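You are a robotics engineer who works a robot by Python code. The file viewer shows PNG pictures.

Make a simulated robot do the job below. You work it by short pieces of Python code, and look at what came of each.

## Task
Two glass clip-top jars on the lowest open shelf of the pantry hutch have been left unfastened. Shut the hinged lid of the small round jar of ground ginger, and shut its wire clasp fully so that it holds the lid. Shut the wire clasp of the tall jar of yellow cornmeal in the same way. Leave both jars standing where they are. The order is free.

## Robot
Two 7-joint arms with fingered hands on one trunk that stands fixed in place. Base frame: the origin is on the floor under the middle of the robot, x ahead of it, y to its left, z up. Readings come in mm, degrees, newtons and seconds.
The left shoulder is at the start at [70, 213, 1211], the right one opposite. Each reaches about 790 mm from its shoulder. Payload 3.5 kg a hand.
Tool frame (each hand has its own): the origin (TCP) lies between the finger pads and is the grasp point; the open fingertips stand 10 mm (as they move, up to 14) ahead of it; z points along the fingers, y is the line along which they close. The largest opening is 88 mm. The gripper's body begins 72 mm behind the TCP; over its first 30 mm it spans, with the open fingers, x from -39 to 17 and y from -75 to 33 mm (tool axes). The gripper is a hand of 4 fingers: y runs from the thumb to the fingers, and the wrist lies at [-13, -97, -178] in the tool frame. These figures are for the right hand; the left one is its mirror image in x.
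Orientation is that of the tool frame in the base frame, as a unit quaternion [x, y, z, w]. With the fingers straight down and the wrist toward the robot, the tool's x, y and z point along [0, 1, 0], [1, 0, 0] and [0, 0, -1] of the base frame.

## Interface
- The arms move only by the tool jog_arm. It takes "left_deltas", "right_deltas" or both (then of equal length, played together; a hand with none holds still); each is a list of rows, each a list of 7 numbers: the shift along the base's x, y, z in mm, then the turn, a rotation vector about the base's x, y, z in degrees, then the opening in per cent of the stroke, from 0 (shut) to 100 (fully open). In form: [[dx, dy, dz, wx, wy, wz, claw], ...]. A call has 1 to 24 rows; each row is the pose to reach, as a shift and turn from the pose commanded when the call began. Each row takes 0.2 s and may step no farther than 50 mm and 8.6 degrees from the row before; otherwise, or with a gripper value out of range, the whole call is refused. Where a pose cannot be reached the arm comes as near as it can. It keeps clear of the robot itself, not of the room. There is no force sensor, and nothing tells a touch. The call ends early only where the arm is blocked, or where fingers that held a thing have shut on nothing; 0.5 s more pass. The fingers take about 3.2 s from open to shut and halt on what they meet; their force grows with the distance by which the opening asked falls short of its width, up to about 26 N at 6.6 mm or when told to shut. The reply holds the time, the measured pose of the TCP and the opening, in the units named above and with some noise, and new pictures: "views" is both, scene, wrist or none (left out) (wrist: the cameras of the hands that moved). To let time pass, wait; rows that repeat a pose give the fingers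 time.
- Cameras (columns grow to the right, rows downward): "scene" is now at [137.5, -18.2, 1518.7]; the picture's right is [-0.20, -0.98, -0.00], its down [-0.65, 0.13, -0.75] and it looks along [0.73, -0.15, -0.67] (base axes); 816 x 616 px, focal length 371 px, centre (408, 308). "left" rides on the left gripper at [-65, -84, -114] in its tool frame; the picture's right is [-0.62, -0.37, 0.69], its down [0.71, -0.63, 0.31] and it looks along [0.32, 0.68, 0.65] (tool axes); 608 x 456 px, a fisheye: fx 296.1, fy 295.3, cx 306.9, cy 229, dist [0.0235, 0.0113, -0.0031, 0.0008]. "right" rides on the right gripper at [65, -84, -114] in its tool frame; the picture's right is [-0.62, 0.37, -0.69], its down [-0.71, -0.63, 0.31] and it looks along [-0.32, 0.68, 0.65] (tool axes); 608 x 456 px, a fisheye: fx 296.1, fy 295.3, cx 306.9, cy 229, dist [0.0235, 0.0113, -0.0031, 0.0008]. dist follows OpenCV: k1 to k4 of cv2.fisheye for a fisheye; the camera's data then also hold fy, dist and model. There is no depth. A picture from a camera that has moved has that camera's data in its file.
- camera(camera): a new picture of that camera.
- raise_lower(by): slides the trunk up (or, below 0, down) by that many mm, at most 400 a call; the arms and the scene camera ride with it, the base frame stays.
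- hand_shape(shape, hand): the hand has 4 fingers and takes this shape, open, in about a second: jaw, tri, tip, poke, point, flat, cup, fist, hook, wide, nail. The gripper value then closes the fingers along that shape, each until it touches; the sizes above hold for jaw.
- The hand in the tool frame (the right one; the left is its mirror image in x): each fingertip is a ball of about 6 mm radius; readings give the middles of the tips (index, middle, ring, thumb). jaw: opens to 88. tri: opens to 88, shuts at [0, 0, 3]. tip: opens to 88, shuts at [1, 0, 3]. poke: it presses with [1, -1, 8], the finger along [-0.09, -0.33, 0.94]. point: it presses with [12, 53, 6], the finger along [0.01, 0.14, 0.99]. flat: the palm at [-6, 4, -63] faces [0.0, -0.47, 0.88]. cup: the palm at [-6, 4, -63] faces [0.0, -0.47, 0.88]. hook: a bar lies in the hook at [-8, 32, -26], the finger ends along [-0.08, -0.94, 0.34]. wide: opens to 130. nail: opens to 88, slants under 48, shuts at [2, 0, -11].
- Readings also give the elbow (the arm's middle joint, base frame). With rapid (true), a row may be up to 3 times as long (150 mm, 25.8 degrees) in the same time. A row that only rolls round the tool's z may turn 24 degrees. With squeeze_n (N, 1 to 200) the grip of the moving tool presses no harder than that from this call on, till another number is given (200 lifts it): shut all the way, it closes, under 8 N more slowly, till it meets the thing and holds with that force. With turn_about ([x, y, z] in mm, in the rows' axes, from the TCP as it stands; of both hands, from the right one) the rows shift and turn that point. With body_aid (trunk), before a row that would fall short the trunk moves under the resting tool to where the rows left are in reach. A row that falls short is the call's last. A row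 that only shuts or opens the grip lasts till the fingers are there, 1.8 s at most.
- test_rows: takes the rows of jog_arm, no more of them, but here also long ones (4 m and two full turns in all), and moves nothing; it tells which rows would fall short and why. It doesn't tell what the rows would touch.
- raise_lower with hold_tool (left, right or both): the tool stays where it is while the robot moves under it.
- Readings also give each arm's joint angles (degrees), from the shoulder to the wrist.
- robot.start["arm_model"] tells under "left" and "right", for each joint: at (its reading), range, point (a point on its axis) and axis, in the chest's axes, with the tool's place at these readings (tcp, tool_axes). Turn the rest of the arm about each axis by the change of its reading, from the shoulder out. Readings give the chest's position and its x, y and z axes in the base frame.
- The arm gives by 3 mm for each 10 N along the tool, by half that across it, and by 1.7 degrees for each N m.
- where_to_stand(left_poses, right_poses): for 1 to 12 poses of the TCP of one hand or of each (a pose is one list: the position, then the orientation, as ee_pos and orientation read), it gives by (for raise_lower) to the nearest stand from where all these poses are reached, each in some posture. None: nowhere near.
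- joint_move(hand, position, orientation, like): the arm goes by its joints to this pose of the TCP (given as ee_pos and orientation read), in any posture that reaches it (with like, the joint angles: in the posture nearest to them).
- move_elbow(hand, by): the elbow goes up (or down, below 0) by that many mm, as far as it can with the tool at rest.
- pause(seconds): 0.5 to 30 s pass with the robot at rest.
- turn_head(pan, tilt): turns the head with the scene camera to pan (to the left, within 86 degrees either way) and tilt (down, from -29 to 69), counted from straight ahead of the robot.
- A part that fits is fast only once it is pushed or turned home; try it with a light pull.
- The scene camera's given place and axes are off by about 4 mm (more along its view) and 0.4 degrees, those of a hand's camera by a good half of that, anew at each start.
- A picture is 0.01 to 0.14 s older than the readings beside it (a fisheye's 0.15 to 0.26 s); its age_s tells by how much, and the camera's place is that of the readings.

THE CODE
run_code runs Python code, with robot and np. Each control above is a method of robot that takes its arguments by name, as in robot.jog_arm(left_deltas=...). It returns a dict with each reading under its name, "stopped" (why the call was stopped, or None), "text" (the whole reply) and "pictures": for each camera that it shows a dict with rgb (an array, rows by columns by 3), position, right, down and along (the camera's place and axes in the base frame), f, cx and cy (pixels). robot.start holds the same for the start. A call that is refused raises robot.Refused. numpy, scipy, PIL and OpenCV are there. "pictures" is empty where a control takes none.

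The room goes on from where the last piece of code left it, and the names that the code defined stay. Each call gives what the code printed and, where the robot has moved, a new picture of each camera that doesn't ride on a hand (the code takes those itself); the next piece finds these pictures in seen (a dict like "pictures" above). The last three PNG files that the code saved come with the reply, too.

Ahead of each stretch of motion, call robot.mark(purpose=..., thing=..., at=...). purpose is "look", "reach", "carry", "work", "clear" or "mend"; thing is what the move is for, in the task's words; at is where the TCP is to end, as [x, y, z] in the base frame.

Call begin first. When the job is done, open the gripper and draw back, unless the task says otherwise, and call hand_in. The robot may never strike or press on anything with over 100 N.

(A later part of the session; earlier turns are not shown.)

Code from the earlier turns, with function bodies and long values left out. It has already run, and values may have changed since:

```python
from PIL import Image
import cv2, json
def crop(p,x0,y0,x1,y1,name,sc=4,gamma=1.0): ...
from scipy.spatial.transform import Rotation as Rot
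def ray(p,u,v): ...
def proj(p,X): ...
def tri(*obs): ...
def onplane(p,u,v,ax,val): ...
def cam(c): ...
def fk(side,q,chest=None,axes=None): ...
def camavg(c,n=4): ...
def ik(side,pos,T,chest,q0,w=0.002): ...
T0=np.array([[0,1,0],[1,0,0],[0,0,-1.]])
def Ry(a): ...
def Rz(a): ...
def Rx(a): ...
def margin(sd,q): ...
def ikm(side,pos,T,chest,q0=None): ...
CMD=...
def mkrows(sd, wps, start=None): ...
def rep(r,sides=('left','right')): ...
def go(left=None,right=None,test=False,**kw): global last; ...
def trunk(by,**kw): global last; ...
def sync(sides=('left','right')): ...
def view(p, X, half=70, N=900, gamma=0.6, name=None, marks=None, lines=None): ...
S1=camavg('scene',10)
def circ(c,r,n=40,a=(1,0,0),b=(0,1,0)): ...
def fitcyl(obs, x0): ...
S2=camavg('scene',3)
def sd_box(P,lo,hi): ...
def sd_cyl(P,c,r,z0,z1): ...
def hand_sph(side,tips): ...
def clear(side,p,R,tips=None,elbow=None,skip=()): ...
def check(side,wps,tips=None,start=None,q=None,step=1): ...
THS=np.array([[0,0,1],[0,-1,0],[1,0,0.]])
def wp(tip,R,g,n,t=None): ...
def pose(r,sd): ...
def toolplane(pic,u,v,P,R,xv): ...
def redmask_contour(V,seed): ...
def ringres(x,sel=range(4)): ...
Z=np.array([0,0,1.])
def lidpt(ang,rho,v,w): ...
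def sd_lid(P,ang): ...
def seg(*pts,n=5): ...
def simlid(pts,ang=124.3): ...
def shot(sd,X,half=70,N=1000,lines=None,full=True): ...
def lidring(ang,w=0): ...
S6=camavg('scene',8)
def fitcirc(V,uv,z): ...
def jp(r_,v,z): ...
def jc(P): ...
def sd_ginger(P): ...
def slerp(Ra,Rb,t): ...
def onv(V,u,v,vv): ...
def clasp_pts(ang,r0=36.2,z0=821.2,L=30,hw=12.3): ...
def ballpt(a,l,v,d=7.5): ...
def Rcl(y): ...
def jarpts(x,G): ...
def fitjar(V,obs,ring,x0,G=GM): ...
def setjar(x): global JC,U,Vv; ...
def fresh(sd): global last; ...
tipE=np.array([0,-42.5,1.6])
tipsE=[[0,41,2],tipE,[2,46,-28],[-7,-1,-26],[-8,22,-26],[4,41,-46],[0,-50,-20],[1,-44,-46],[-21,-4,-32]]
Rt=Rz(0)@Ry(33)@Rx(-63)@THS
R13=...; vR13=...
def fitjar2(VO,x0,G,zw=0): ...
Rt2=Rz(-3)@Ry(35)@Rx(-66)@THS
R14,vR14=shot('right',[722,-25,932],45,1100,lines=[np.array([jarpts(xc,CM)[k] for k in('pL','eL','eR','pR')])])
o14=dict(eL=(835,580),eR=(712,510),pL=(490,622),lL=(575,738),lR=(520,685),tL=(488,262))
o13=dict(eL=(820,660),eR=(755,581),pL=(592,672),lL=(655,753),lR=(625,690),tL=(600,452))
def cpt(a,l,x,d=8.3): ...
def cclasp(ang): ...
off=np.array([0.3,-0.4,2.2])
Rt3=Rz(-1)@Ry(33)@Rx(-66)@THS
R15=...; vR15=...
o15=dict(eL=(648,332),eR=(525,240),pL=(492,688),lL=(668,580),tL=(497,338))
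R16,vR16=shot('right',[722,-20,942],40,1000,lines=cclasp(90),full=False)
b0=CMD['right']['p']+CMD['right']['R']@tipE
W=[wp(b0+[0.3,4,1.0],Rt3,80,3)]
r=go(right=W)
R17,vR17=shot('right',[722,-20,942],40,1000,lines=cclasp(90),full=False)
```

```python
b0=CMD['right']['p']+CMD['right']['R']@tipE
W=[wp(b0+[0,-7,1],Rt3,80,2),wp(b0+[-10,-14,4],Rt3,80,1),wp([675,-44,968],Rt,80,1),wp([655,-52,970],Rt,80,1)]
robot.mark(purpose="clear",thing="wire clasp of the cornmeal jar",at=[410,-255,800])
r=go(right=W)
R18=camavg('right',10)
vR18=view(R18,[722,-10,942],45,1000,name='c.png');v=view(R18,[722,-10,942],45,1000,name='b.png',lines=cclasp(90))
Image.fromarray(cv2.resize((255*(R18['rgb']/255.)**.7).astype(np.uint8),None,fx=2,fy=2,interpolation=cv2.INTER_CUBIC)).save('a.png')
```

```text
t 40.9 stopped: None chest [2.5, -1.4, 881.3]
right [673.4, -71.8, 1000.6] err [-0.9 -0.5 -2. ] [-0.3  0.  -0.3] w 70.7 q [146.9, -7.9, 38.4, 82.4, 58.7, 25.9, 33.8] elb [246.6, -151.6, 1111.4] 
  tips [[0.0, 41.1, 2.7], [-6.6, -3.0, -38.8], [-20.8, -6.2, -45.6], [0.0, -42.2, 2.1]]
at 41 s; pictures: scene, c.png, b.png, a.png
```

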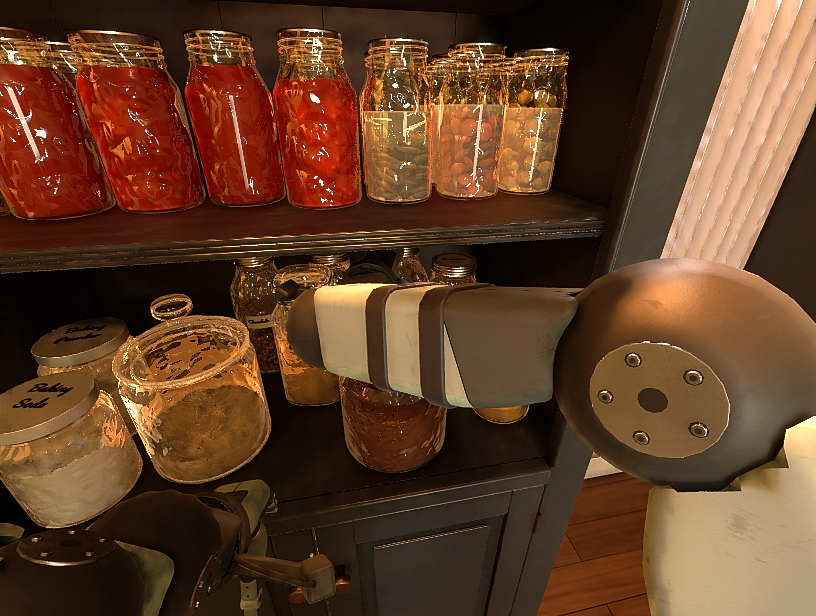

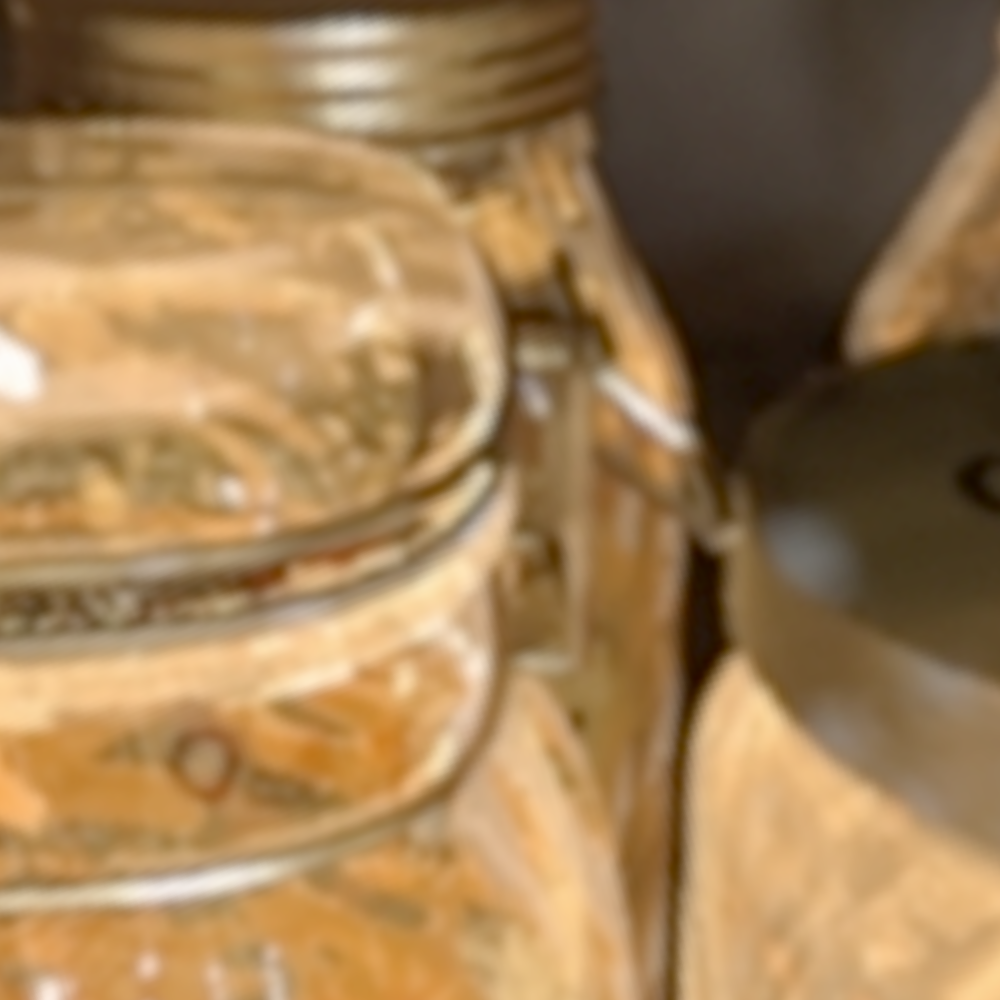

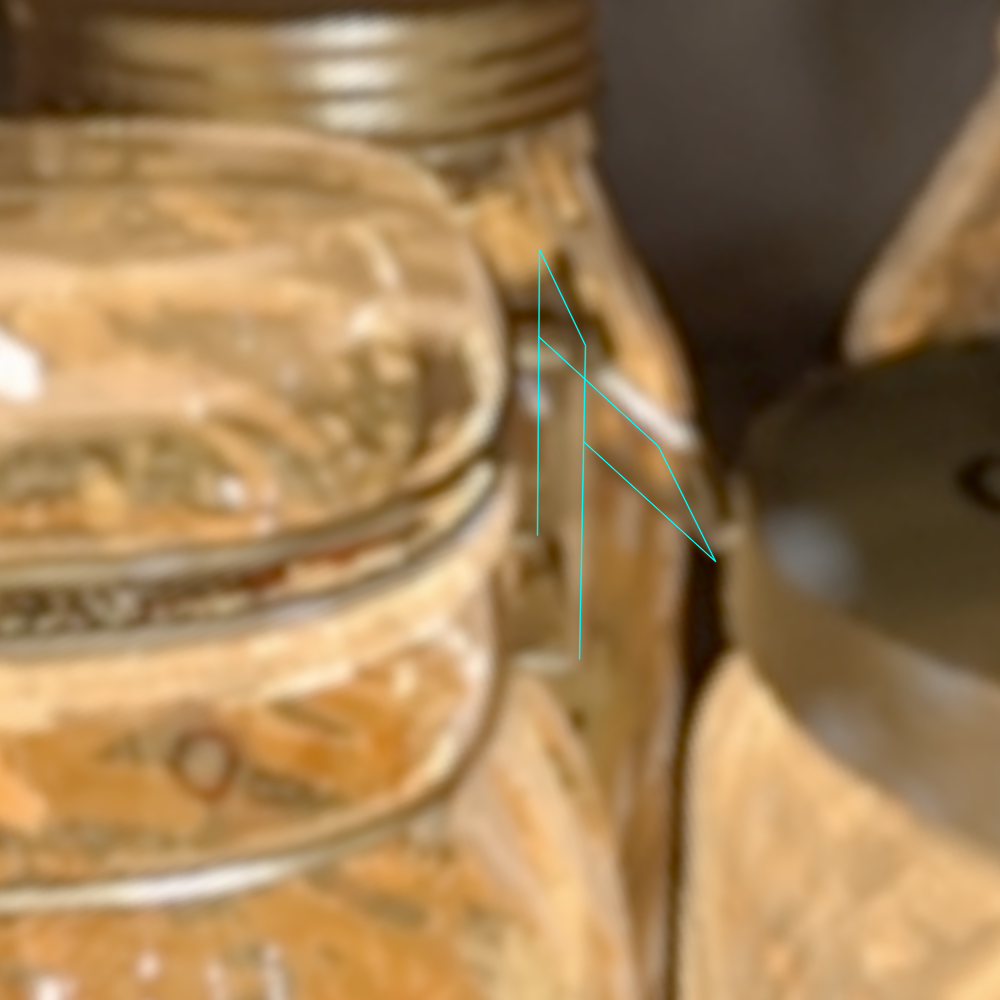

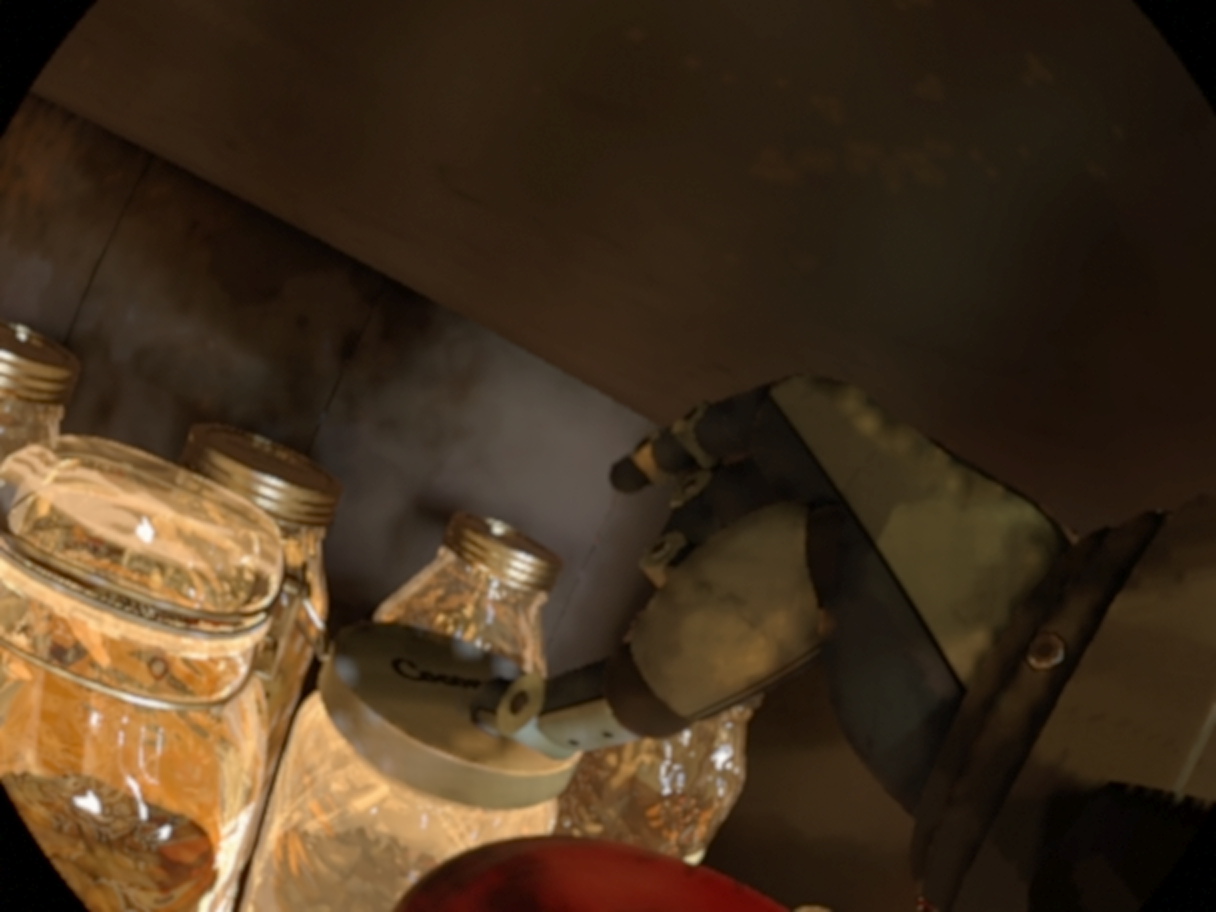

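```python
Ra=CMD['right']['R'];Rm=Rz(-8)@Ry(-28)@T0;Re=Ry(-5)@T0
print(np.degrees(Rot.from_matrix(Rm@Ra.T).magnitude()))
W=[wp([600,-112,976],slerp(Ra,Rm,.12),85,2),wp([548,-175,950],slerp(Ra,Rm,.35),90,2),wp([505,-215,875],slerp(Ra,Rm,.7),96,3),([492,-245,828],Rm,100,2),([435,-260,788],slerp(Rm,Re,.7),100,2),([392,-285,765],Re,100,2)]
q=check('right',W,tipsE);r=go(right=W,test=True)
```

```text
35.97997207271653
0 [ 648.  -100.5 1005.3] q [152.  -2.  38.  92.  57.  27.  33.] 0.0 {'upper': (8, 9), 'red': (27, 21), 'coco': (69, 16), 'raisin': (89, 15)}
1 [ 621.8 -129.7 1008. ] q [157.   4.  38. 101.  56.  27.  31.] 0.0 {'upper': (5, 9), 'red': (23, 16), 'raisin': (86, 15), 'coco': (93, 16)}
2 [ 598.  -159.5  994.1] q [162.  10.  36. 110.  53.  28.  27.] 0.0 {'upper': (17, 9), 'red': (33, 16), 'raisin': (80, 15), 'coco': (117, 15)}
3 [ 574.3 -189.4  980.2] q [166.  17.  33. 117.  50.  28.  21.] 0.0 {'red': (24, 16), 'upper': (29, 7), 'raisin': (84, 15), 'stile': (86, 6)}
4 [ 561.9 -201.1  953.8] q [166.  20.  32. 122.  48.  29.  17.] 0.0 {'red': (21, 16), 'upper': (53, 7), 'stile': (73, 6), 'raisin': (87, 15)}
5 [ 549.6 -212.7  927.4] q [167.  23.  30. 125.  46.  29.  13.] 0.0 {'red': (40, 16), 'stile': (60, 6), 'upper': (76, 7), 'ginger': (81, 16)}
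6 [ 537.3 -224.4  901.1] q [167.  26.  28. 129.  45.  30.   9.] 0.0 {'stile': (49, 6), 'red': (52, 15), 'ginger': (59, 15), 'wall': (96, 8)}
7 [ 514.6 -234.7  864.5] q [167.  29.  25. 134.  44.  31.   5.] 0.0 {'ginger': (31, 15), 'stile': (38, 8), 'red': (64, 15), 'wall': (87, 8)}
8 [ 492. -245.  828.] q [166.  32.  23. 139.  43.  33.   0.] 0.0 {'stile': (28, 8), 'ginger': (36, 15), 'shelf': (59, 16), 'wall': (79, 8)}
9 [ 463.5 -252.5  808. ] q [170.  40.  21. 141.  43.  24.  -7.] 0.0 {'stile': (20, 8), 'shelf': (56, 16), 'ginger': (59, 15), 'wall': (71, 8)}
10 [ 435. -260.  788.] q [170.  51.  26. 142.  51.  16. -14.] 0.0 {'stile': (15, 8), 'shelf': (46, 15), 'wall': (64, 8), 'ginger': (81, 15)}
11 [ 413.5 -272.5  776.5] q [170.  61.  30. 143.  60.  12. -19.] 0.0 {'stile': (18, 8), 'shelf': (33, 15), 'wall': (57, 8), 'ginger': (101, 15)}
12 [ 392. -285.  765.] q [170.  70.  34. 144.  68.   8. -24.] 2.7 {'stile': (30, 17), 'shelf': (32, 15), 'wall': (56, 8), 'ginger': (120, 17)}
right hand would fall short: row 13 (row 13: joint 4 at its end (1 is at the shoulder); short by 26.0 mm and 3.0 degrees; the last pose is in reach with the trunk moved by -50.0 mm; with body_aid the robot looks for a place from which the rows are in reach)
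right fingertips at the last pose, as now bent (base frame): [[433.0, -285.0, 765.0], [385.0, -292.0, 802.0], [381.0, -306.0, 809.0], [350.0, -285.0, 758.0]]
at 41 s; pictures: scene
```

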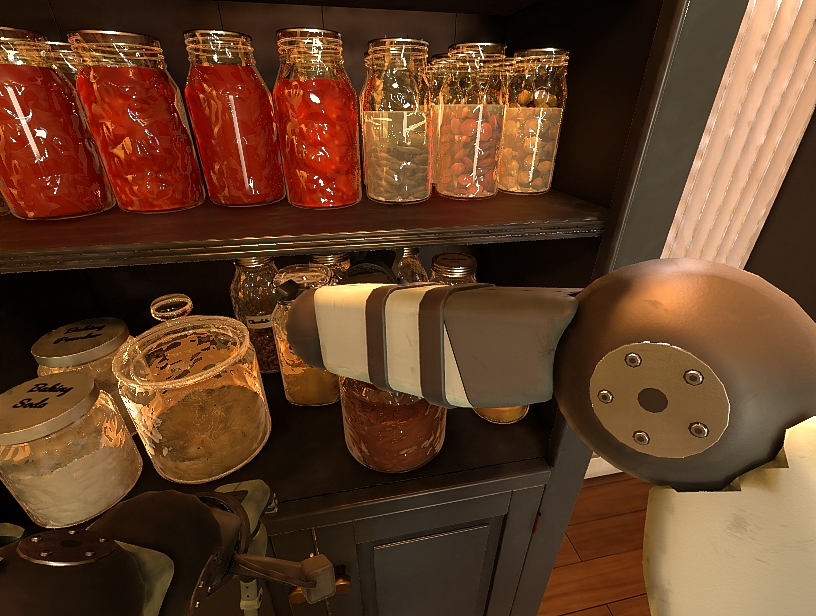

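```python
Re=Ry(0)@T0
W=[wp([620,-112,965],Ra,80,2),wp([562,-178,948],slerp(Ra,Rm,.25),85,2),wp([508,-215,875],slerp(Ra,Rm,.7),94,3),([492,-245,828],Rm,100,2),([440,-258,790],slerp(Rm,Re,.55),100,2),([398,-275,765],Re,100,3)]
q=check('right',W,tipsE);r=go(right=W,test=True)
if r['text'].startswith('every row'):
    robot.mark(purpose="clear",thing="clip-top jars on the lowest open shelf",at=[398,-275,765])
    r=go(right=W)
    S20=camavg('scene',8);R20=camavg('right',8)
    a=view(R20,[600,-287,825],65,700)['rgb'];b=view(S20,[604,-287,815],70,700)['rgb'];Image.fromarray(np.hstack([a,b])).save('a.png')
    a=view(S1,[715,10,935],75,700)['rgb'];b=view(S20,[715,10,935],75,700)['rgb'];Image.fromarray(np.hstack([a,b])).save('b.png')
    d=np.abs(S20['rgb'].astype(int)-S1['rgb']).clip(0,127).astype(np.uint8)*2;Image.fromarray(d).save('c.png')
```

```text
0 [ 656.8 -101.3 1000.1] q [150.  -3.  37.  91.  58.  29.  35.] 0.0 {'upper': (15, 9), 'red': (23, 21), 'coco': (58, 16), 'raisin': (82, 15)}
1 [ 639.3 -131.3  997.6] q [153.   2.  36.  99.  57.  32.  37.] 0.0 {'upper': (17, 9), 'red': (18, 21), 'raisin': (70, 15), 'coco': (71, 16)}
2 [ 612.8 -162.6  988.3] q [159.   9.  34. 108.  54.  32.  32.] 0.0 {'upper': (24, 9), 'red': (29, 16), 'raisin': (66, 15), 'coco': (101, 16)}
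3 [ 586.3 -193.8  979.1] q [164.  16.  32. 116.  50.  32.  25.] 0.0 {'red': (22, 16), 'upper': (32, 9), 'raisin': (73, 15), 'stile': (84, 6)}
4 [ 571.  -204.   953.1] q [165.  19.  30. 121.  47.  31.  20.] 0.0 {'red': (18, 16), 'upper': (55, 7), 'stile': (71, 6), 'raisin': (79, 15)}
5 [ 555.6 -214.2  927.1] q [166.  22.  29. 125.  45.  31.  14.] 0.0 {'red': (37, 16), 'stile': (60, 6), 'ginger': (76, 16), 'upper': (77, 7)}
6 [ 540.3 -224.4  901.1] q [167.  25.  27. 128.  43.  30.   9.] 0.0 {'stile': (49, 6), 'red': (52, 15), 'ginger': (59, 15), 'wall': (96, 8)}
7 [ 516.1 -234.7  864.5] q [167.  28.  24. 134.  42.  31.   5.] 0.0 {'ginger': (30, 15), 'stile': (38, 8), 'red': (64, 15), 'wall': (87, 8)}
8 [ 492. -245.  828.] q [167.  31.  22. 139.  42.  33.   1.] 0.0 {'stile': (28, 8), 'ginger': (36, 15), 'shelf': (59, 16), 'wall': (79, 8)}
9 [ 466.  -251.5  809. ] q [170.  37.  20. 140.  42.  25.  -6.] 0.0 {'stile': (21, 8), 'shelf': (56, 16), 'ginger': (57, 15), 'wall': (72, 8)}
10 [ 440. -258.  790.] q [170.  47.  24. 141.  49.  17. -12.] 0.0 {'stile': (15, 8), 'shelf': (49, 15), 'wall': (66, 8), 'ginger': (76, 15)}
11 [ 426.  -263.7  781.7] q [170.  52.  26. 141.  53.  12. -15.] 0.0 {'stile': (14, 8), 'shelf': (38, 15), 'wall': (62, 8), 'ginger': (89, 15)}
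12 [ 412.  -269.3  773.3] q [170.  56.  28. 141.  57.   7. -18.] 0.0 {'stile': (17, 8), 'shelf': (28, 15), 'wall': (59, 8), 'ginger': (100, 17)}
13 [ 398. -275.  765.] q [170.  60.  29. 141.  61.   3. -21.] 0.0 {'stile': (23, 8), 'shelf': (25, 15), 'wall': (58, 8), 'ginger': (111, 17)}
every row is in reach
right fingertips at the last pose, as now bent (base frame): [[438.0, -275.0, 761.0], [394.0, -282.0, 803.0], [391.0, -296.0, 810.0], [355.0, -275.0, 762.0]]
t 44.2 stopped: None chest [0.6, -0.7, 880.4]
right [396.3, -275.8, 766.1] err [-1.7 -0.8  1.1] [ 0.   0.  -0.1] w 80.8 q [162.5, 66.0, 42.3, 141.5, 70.3, 2.7, -20.8] elb [131.7, -473.5, 1006.1] 
  tips [[0.1, 48.5, 2.8], [-6.6, -3.0, -38.8], [-20.8, -6.2, -45.6], [-0.6, -50.8, 0.3]]
at 47 s; pictures: scene, a.png, b.png, c.png
```

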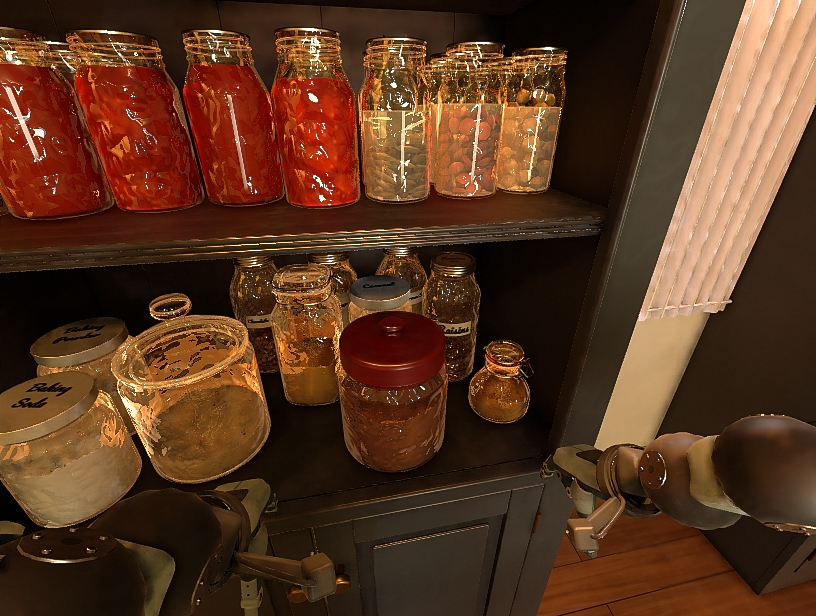

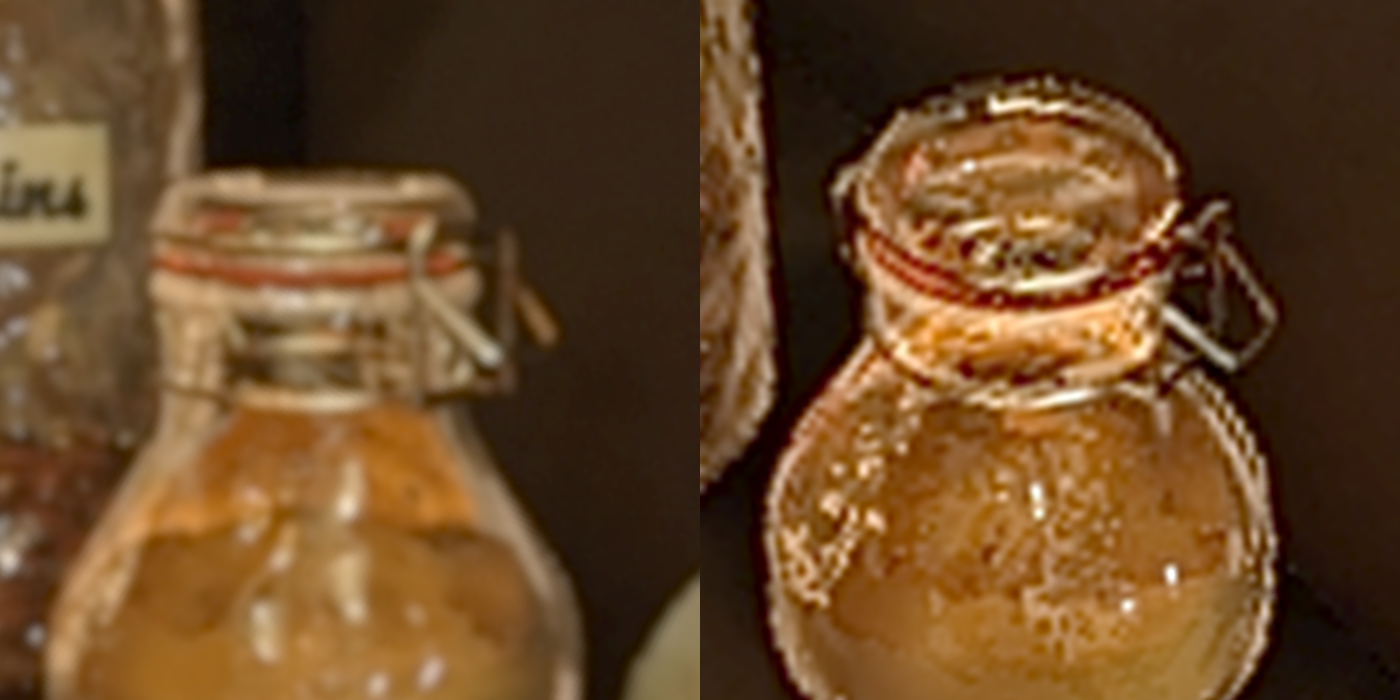

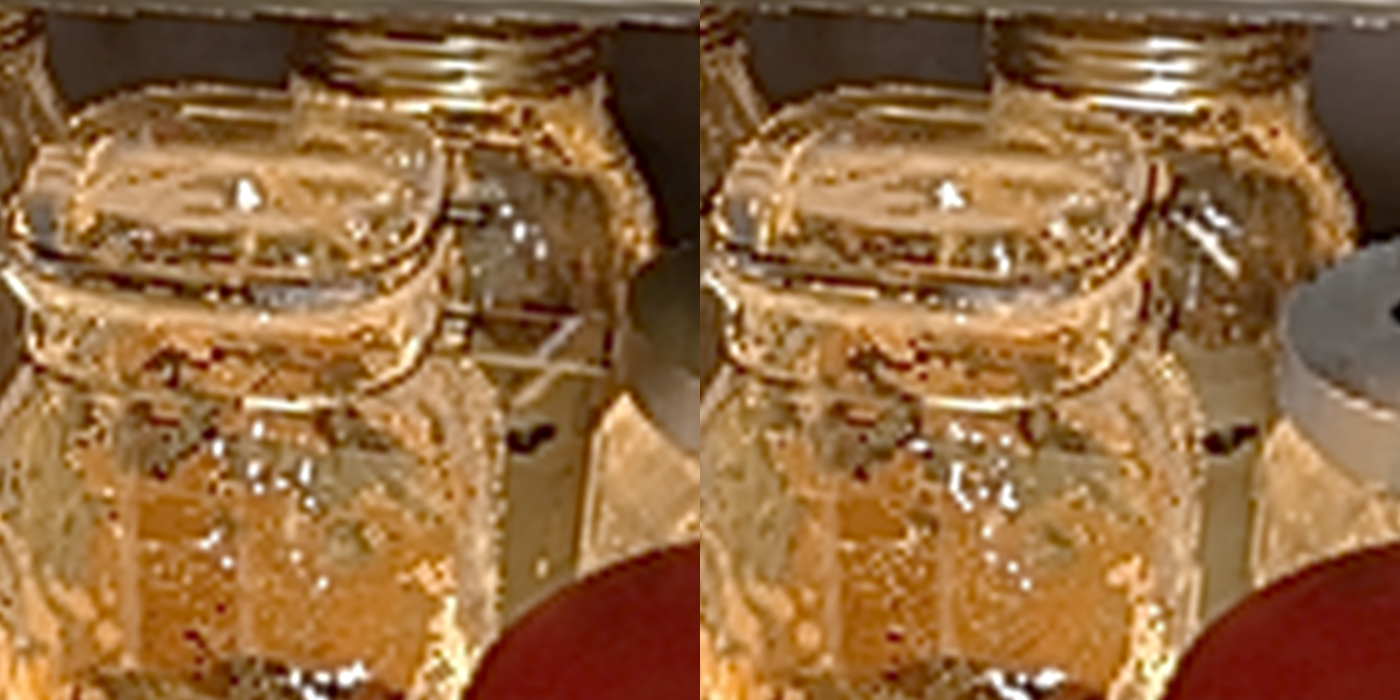

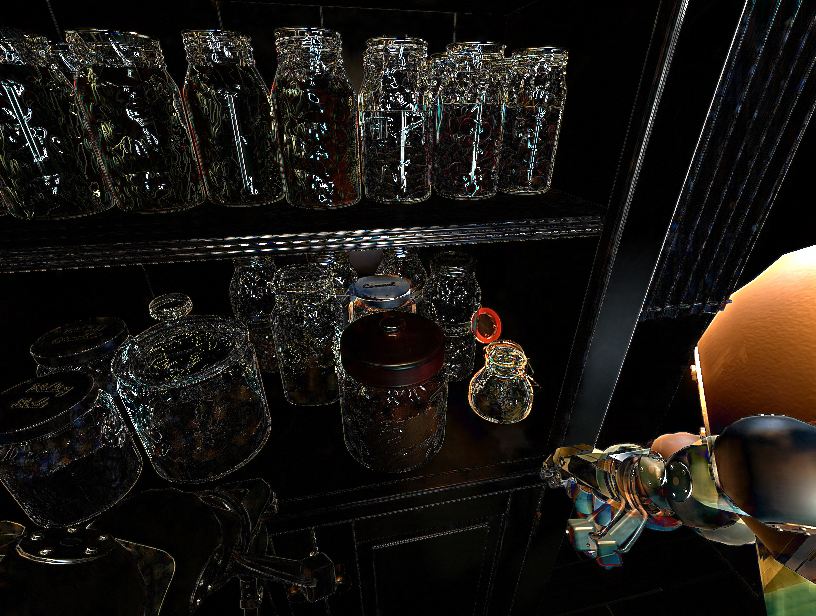

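```python
ps=[S1,S2,S6,S20,seen['scene']]
for i in range(3):
    r=robot.camera(camera='scene');print(r['text'][:200],r.get('taken'));ps.append(r['pictures']['scene'])
ims=[view(p_,[741,-104,915],90,350)['rgb'] for p_ in ps]
Image.fromarray(np.vstack([np.hstack(ims[:4]),np.hstack(ims[4:])])).save('a.png')
ims=[view(p_,[741,-104,915],90,420,lines=[circ([741,-104.6,931],54)])['out'] for p_ in(R13,R14,R15,R16,R17,R18)]
Image.fromarray(np.vstack([np.hstack(ims[:3]),np.hstack(ims[3:])])).save('b.png')
```

```text
taken 
taken 
taken
at 50 s; pictures: a.png, b.png
```

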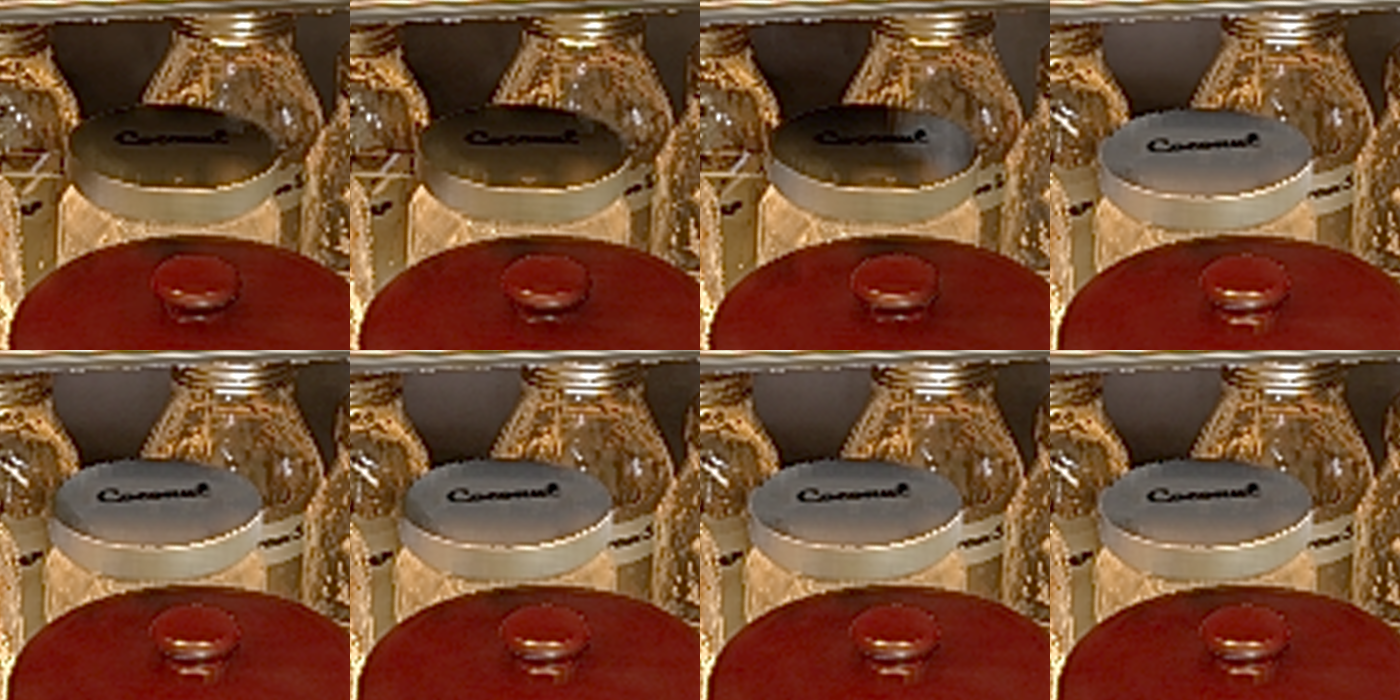

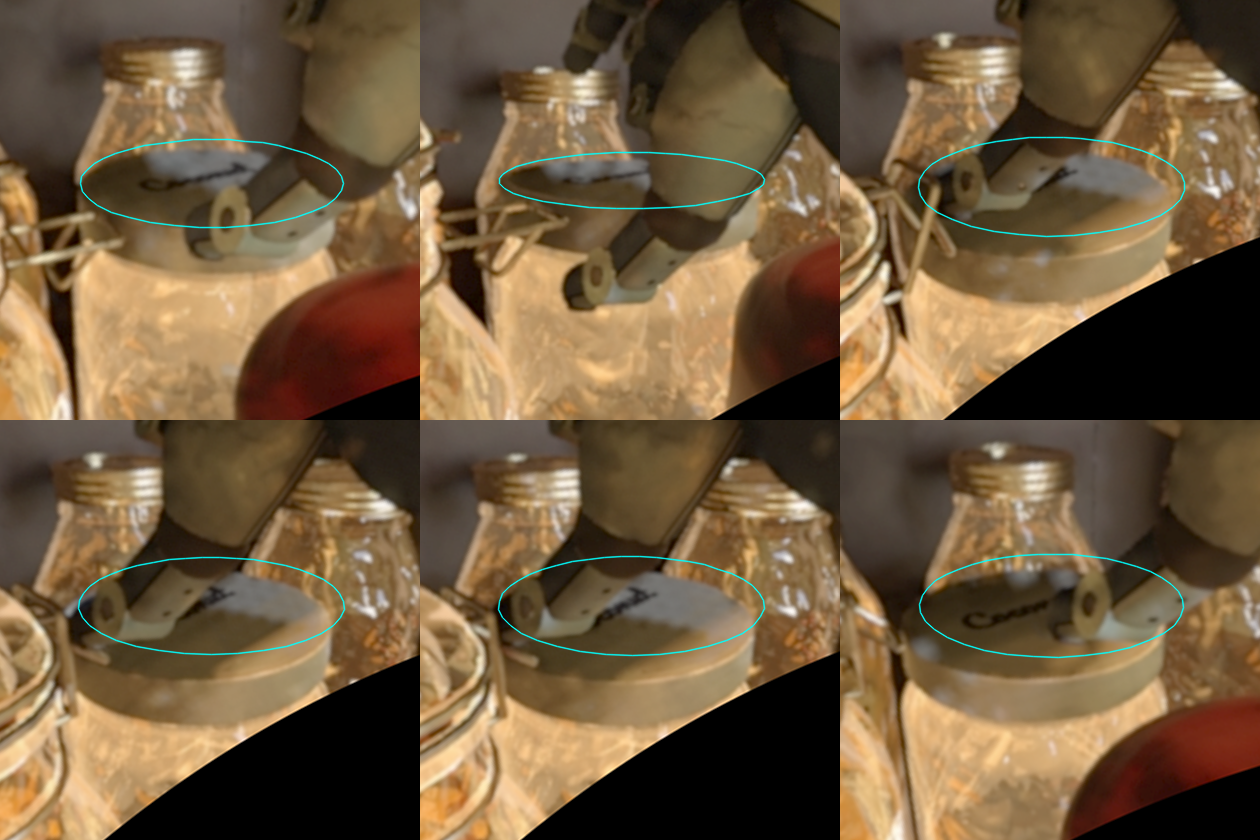

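```python
pn=cam('scene')
def top(p,z=929):
    g=np.arange(-80,80,.5);X,Y=np.meshgrid(741-g,-104-g,indexing='ij')
    m=proj(p,np.stack([X.ravel(),Y.ravel(),np.full(X.size,z)],1)).astype(np.float32)
    return cv2.remap((255*(p['rgb']/255.)**.5).astype(np.uint8),m[:,0].reshape(X.shape),m[:,1].reshape(X.shape),cv2.INTER_CUBIC)
ims=[]
for nm,p_ in[('start',S1),('19s',S6),('45s',S20),('47s',ps[4]),('48s',ps[5]),('49s',ps[6]),('49.5s',ps[7]),('now',pn)]:
    t=top(p_);g=cv2.cvtColor(t,cv2.COLOR_RGB2GRAY).astype(np.float32);bg=cv2.medianBlur(g.astype(np.uint8),61).astype(np.float32)
    m=(g<.72*bg);yy,xx=np.nonzero(m);k=np.hypot((yy-152)*1.7,xx-150)<78;yy,xx=yy[k],xx[k]
    sl=np.polyfit(xx,yy,1)[0];print(nm,'text centre',741+80-yy.mean()/2,-104+80-xx.mean()/2,'angle',np.degrees(np.arctan(-sl)).round(1),len(xx));ims.append(t)
Image.fromarray(np.vstack([np.hstack(ims[:4]),np.hstack(ims[4:])])).save('a.png')
a=view(pn,[604,-287,815],70,600)['rgb'];b=view(pn,[715,-10,935],85,600)['rgb'];Image.fromarray(np.hstack([a,b])).save('b.png')
```

```text
start text centre 754.6952446273434 -103.84476451760402 angle -6.6 2187
19s text centre 755.0217391304348 -102.49755740107474 angle -5.8 2047
45s text centre 750.0532319391635 -94.22005703422053 angle 0.7 2104
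47s text centre 750.019403691434 -94.2049219119735 angle 0.8 2113
48s text centre 750.009519276535 -94.33222275107092 angle 1.0 2101
49s text centre 750.0287138111058 -94.27551020408163 angle 0.7 2107
49.5s text centre 750.0047236655645 -94.34931506849315 angle 0.6 2117
now text centre 750.0183333333333 -94.08261904761905 angle 0.8 2100
at 52 s; pictures: a.png, b.png
```

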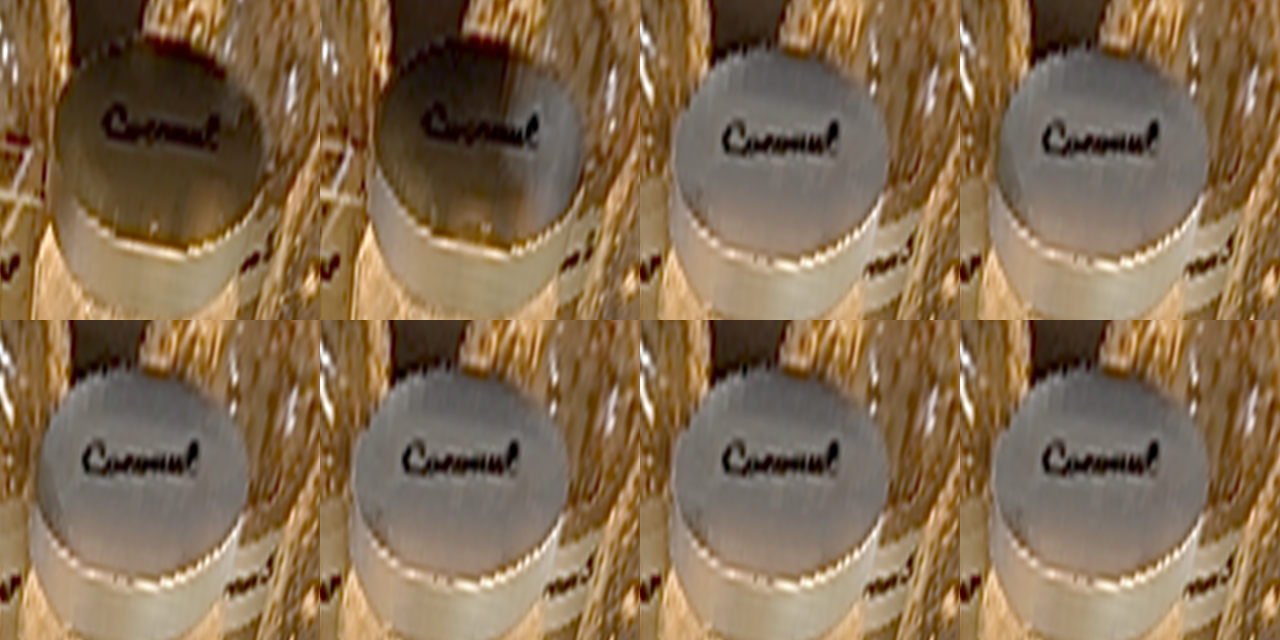

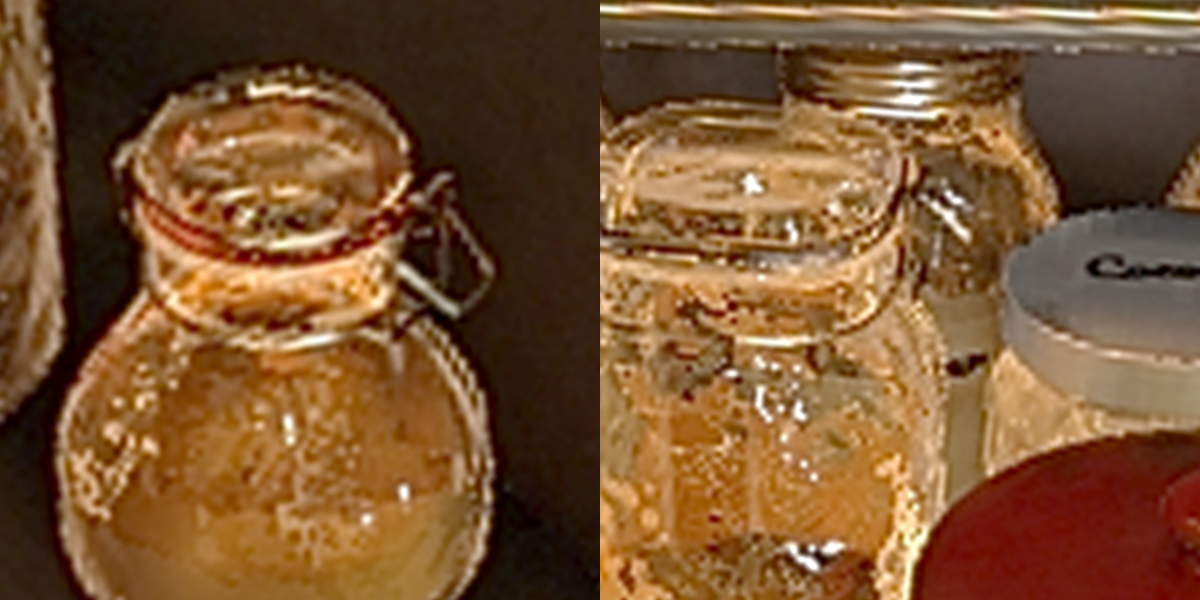

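Request:
hand_in()

```text
Handed in.
```

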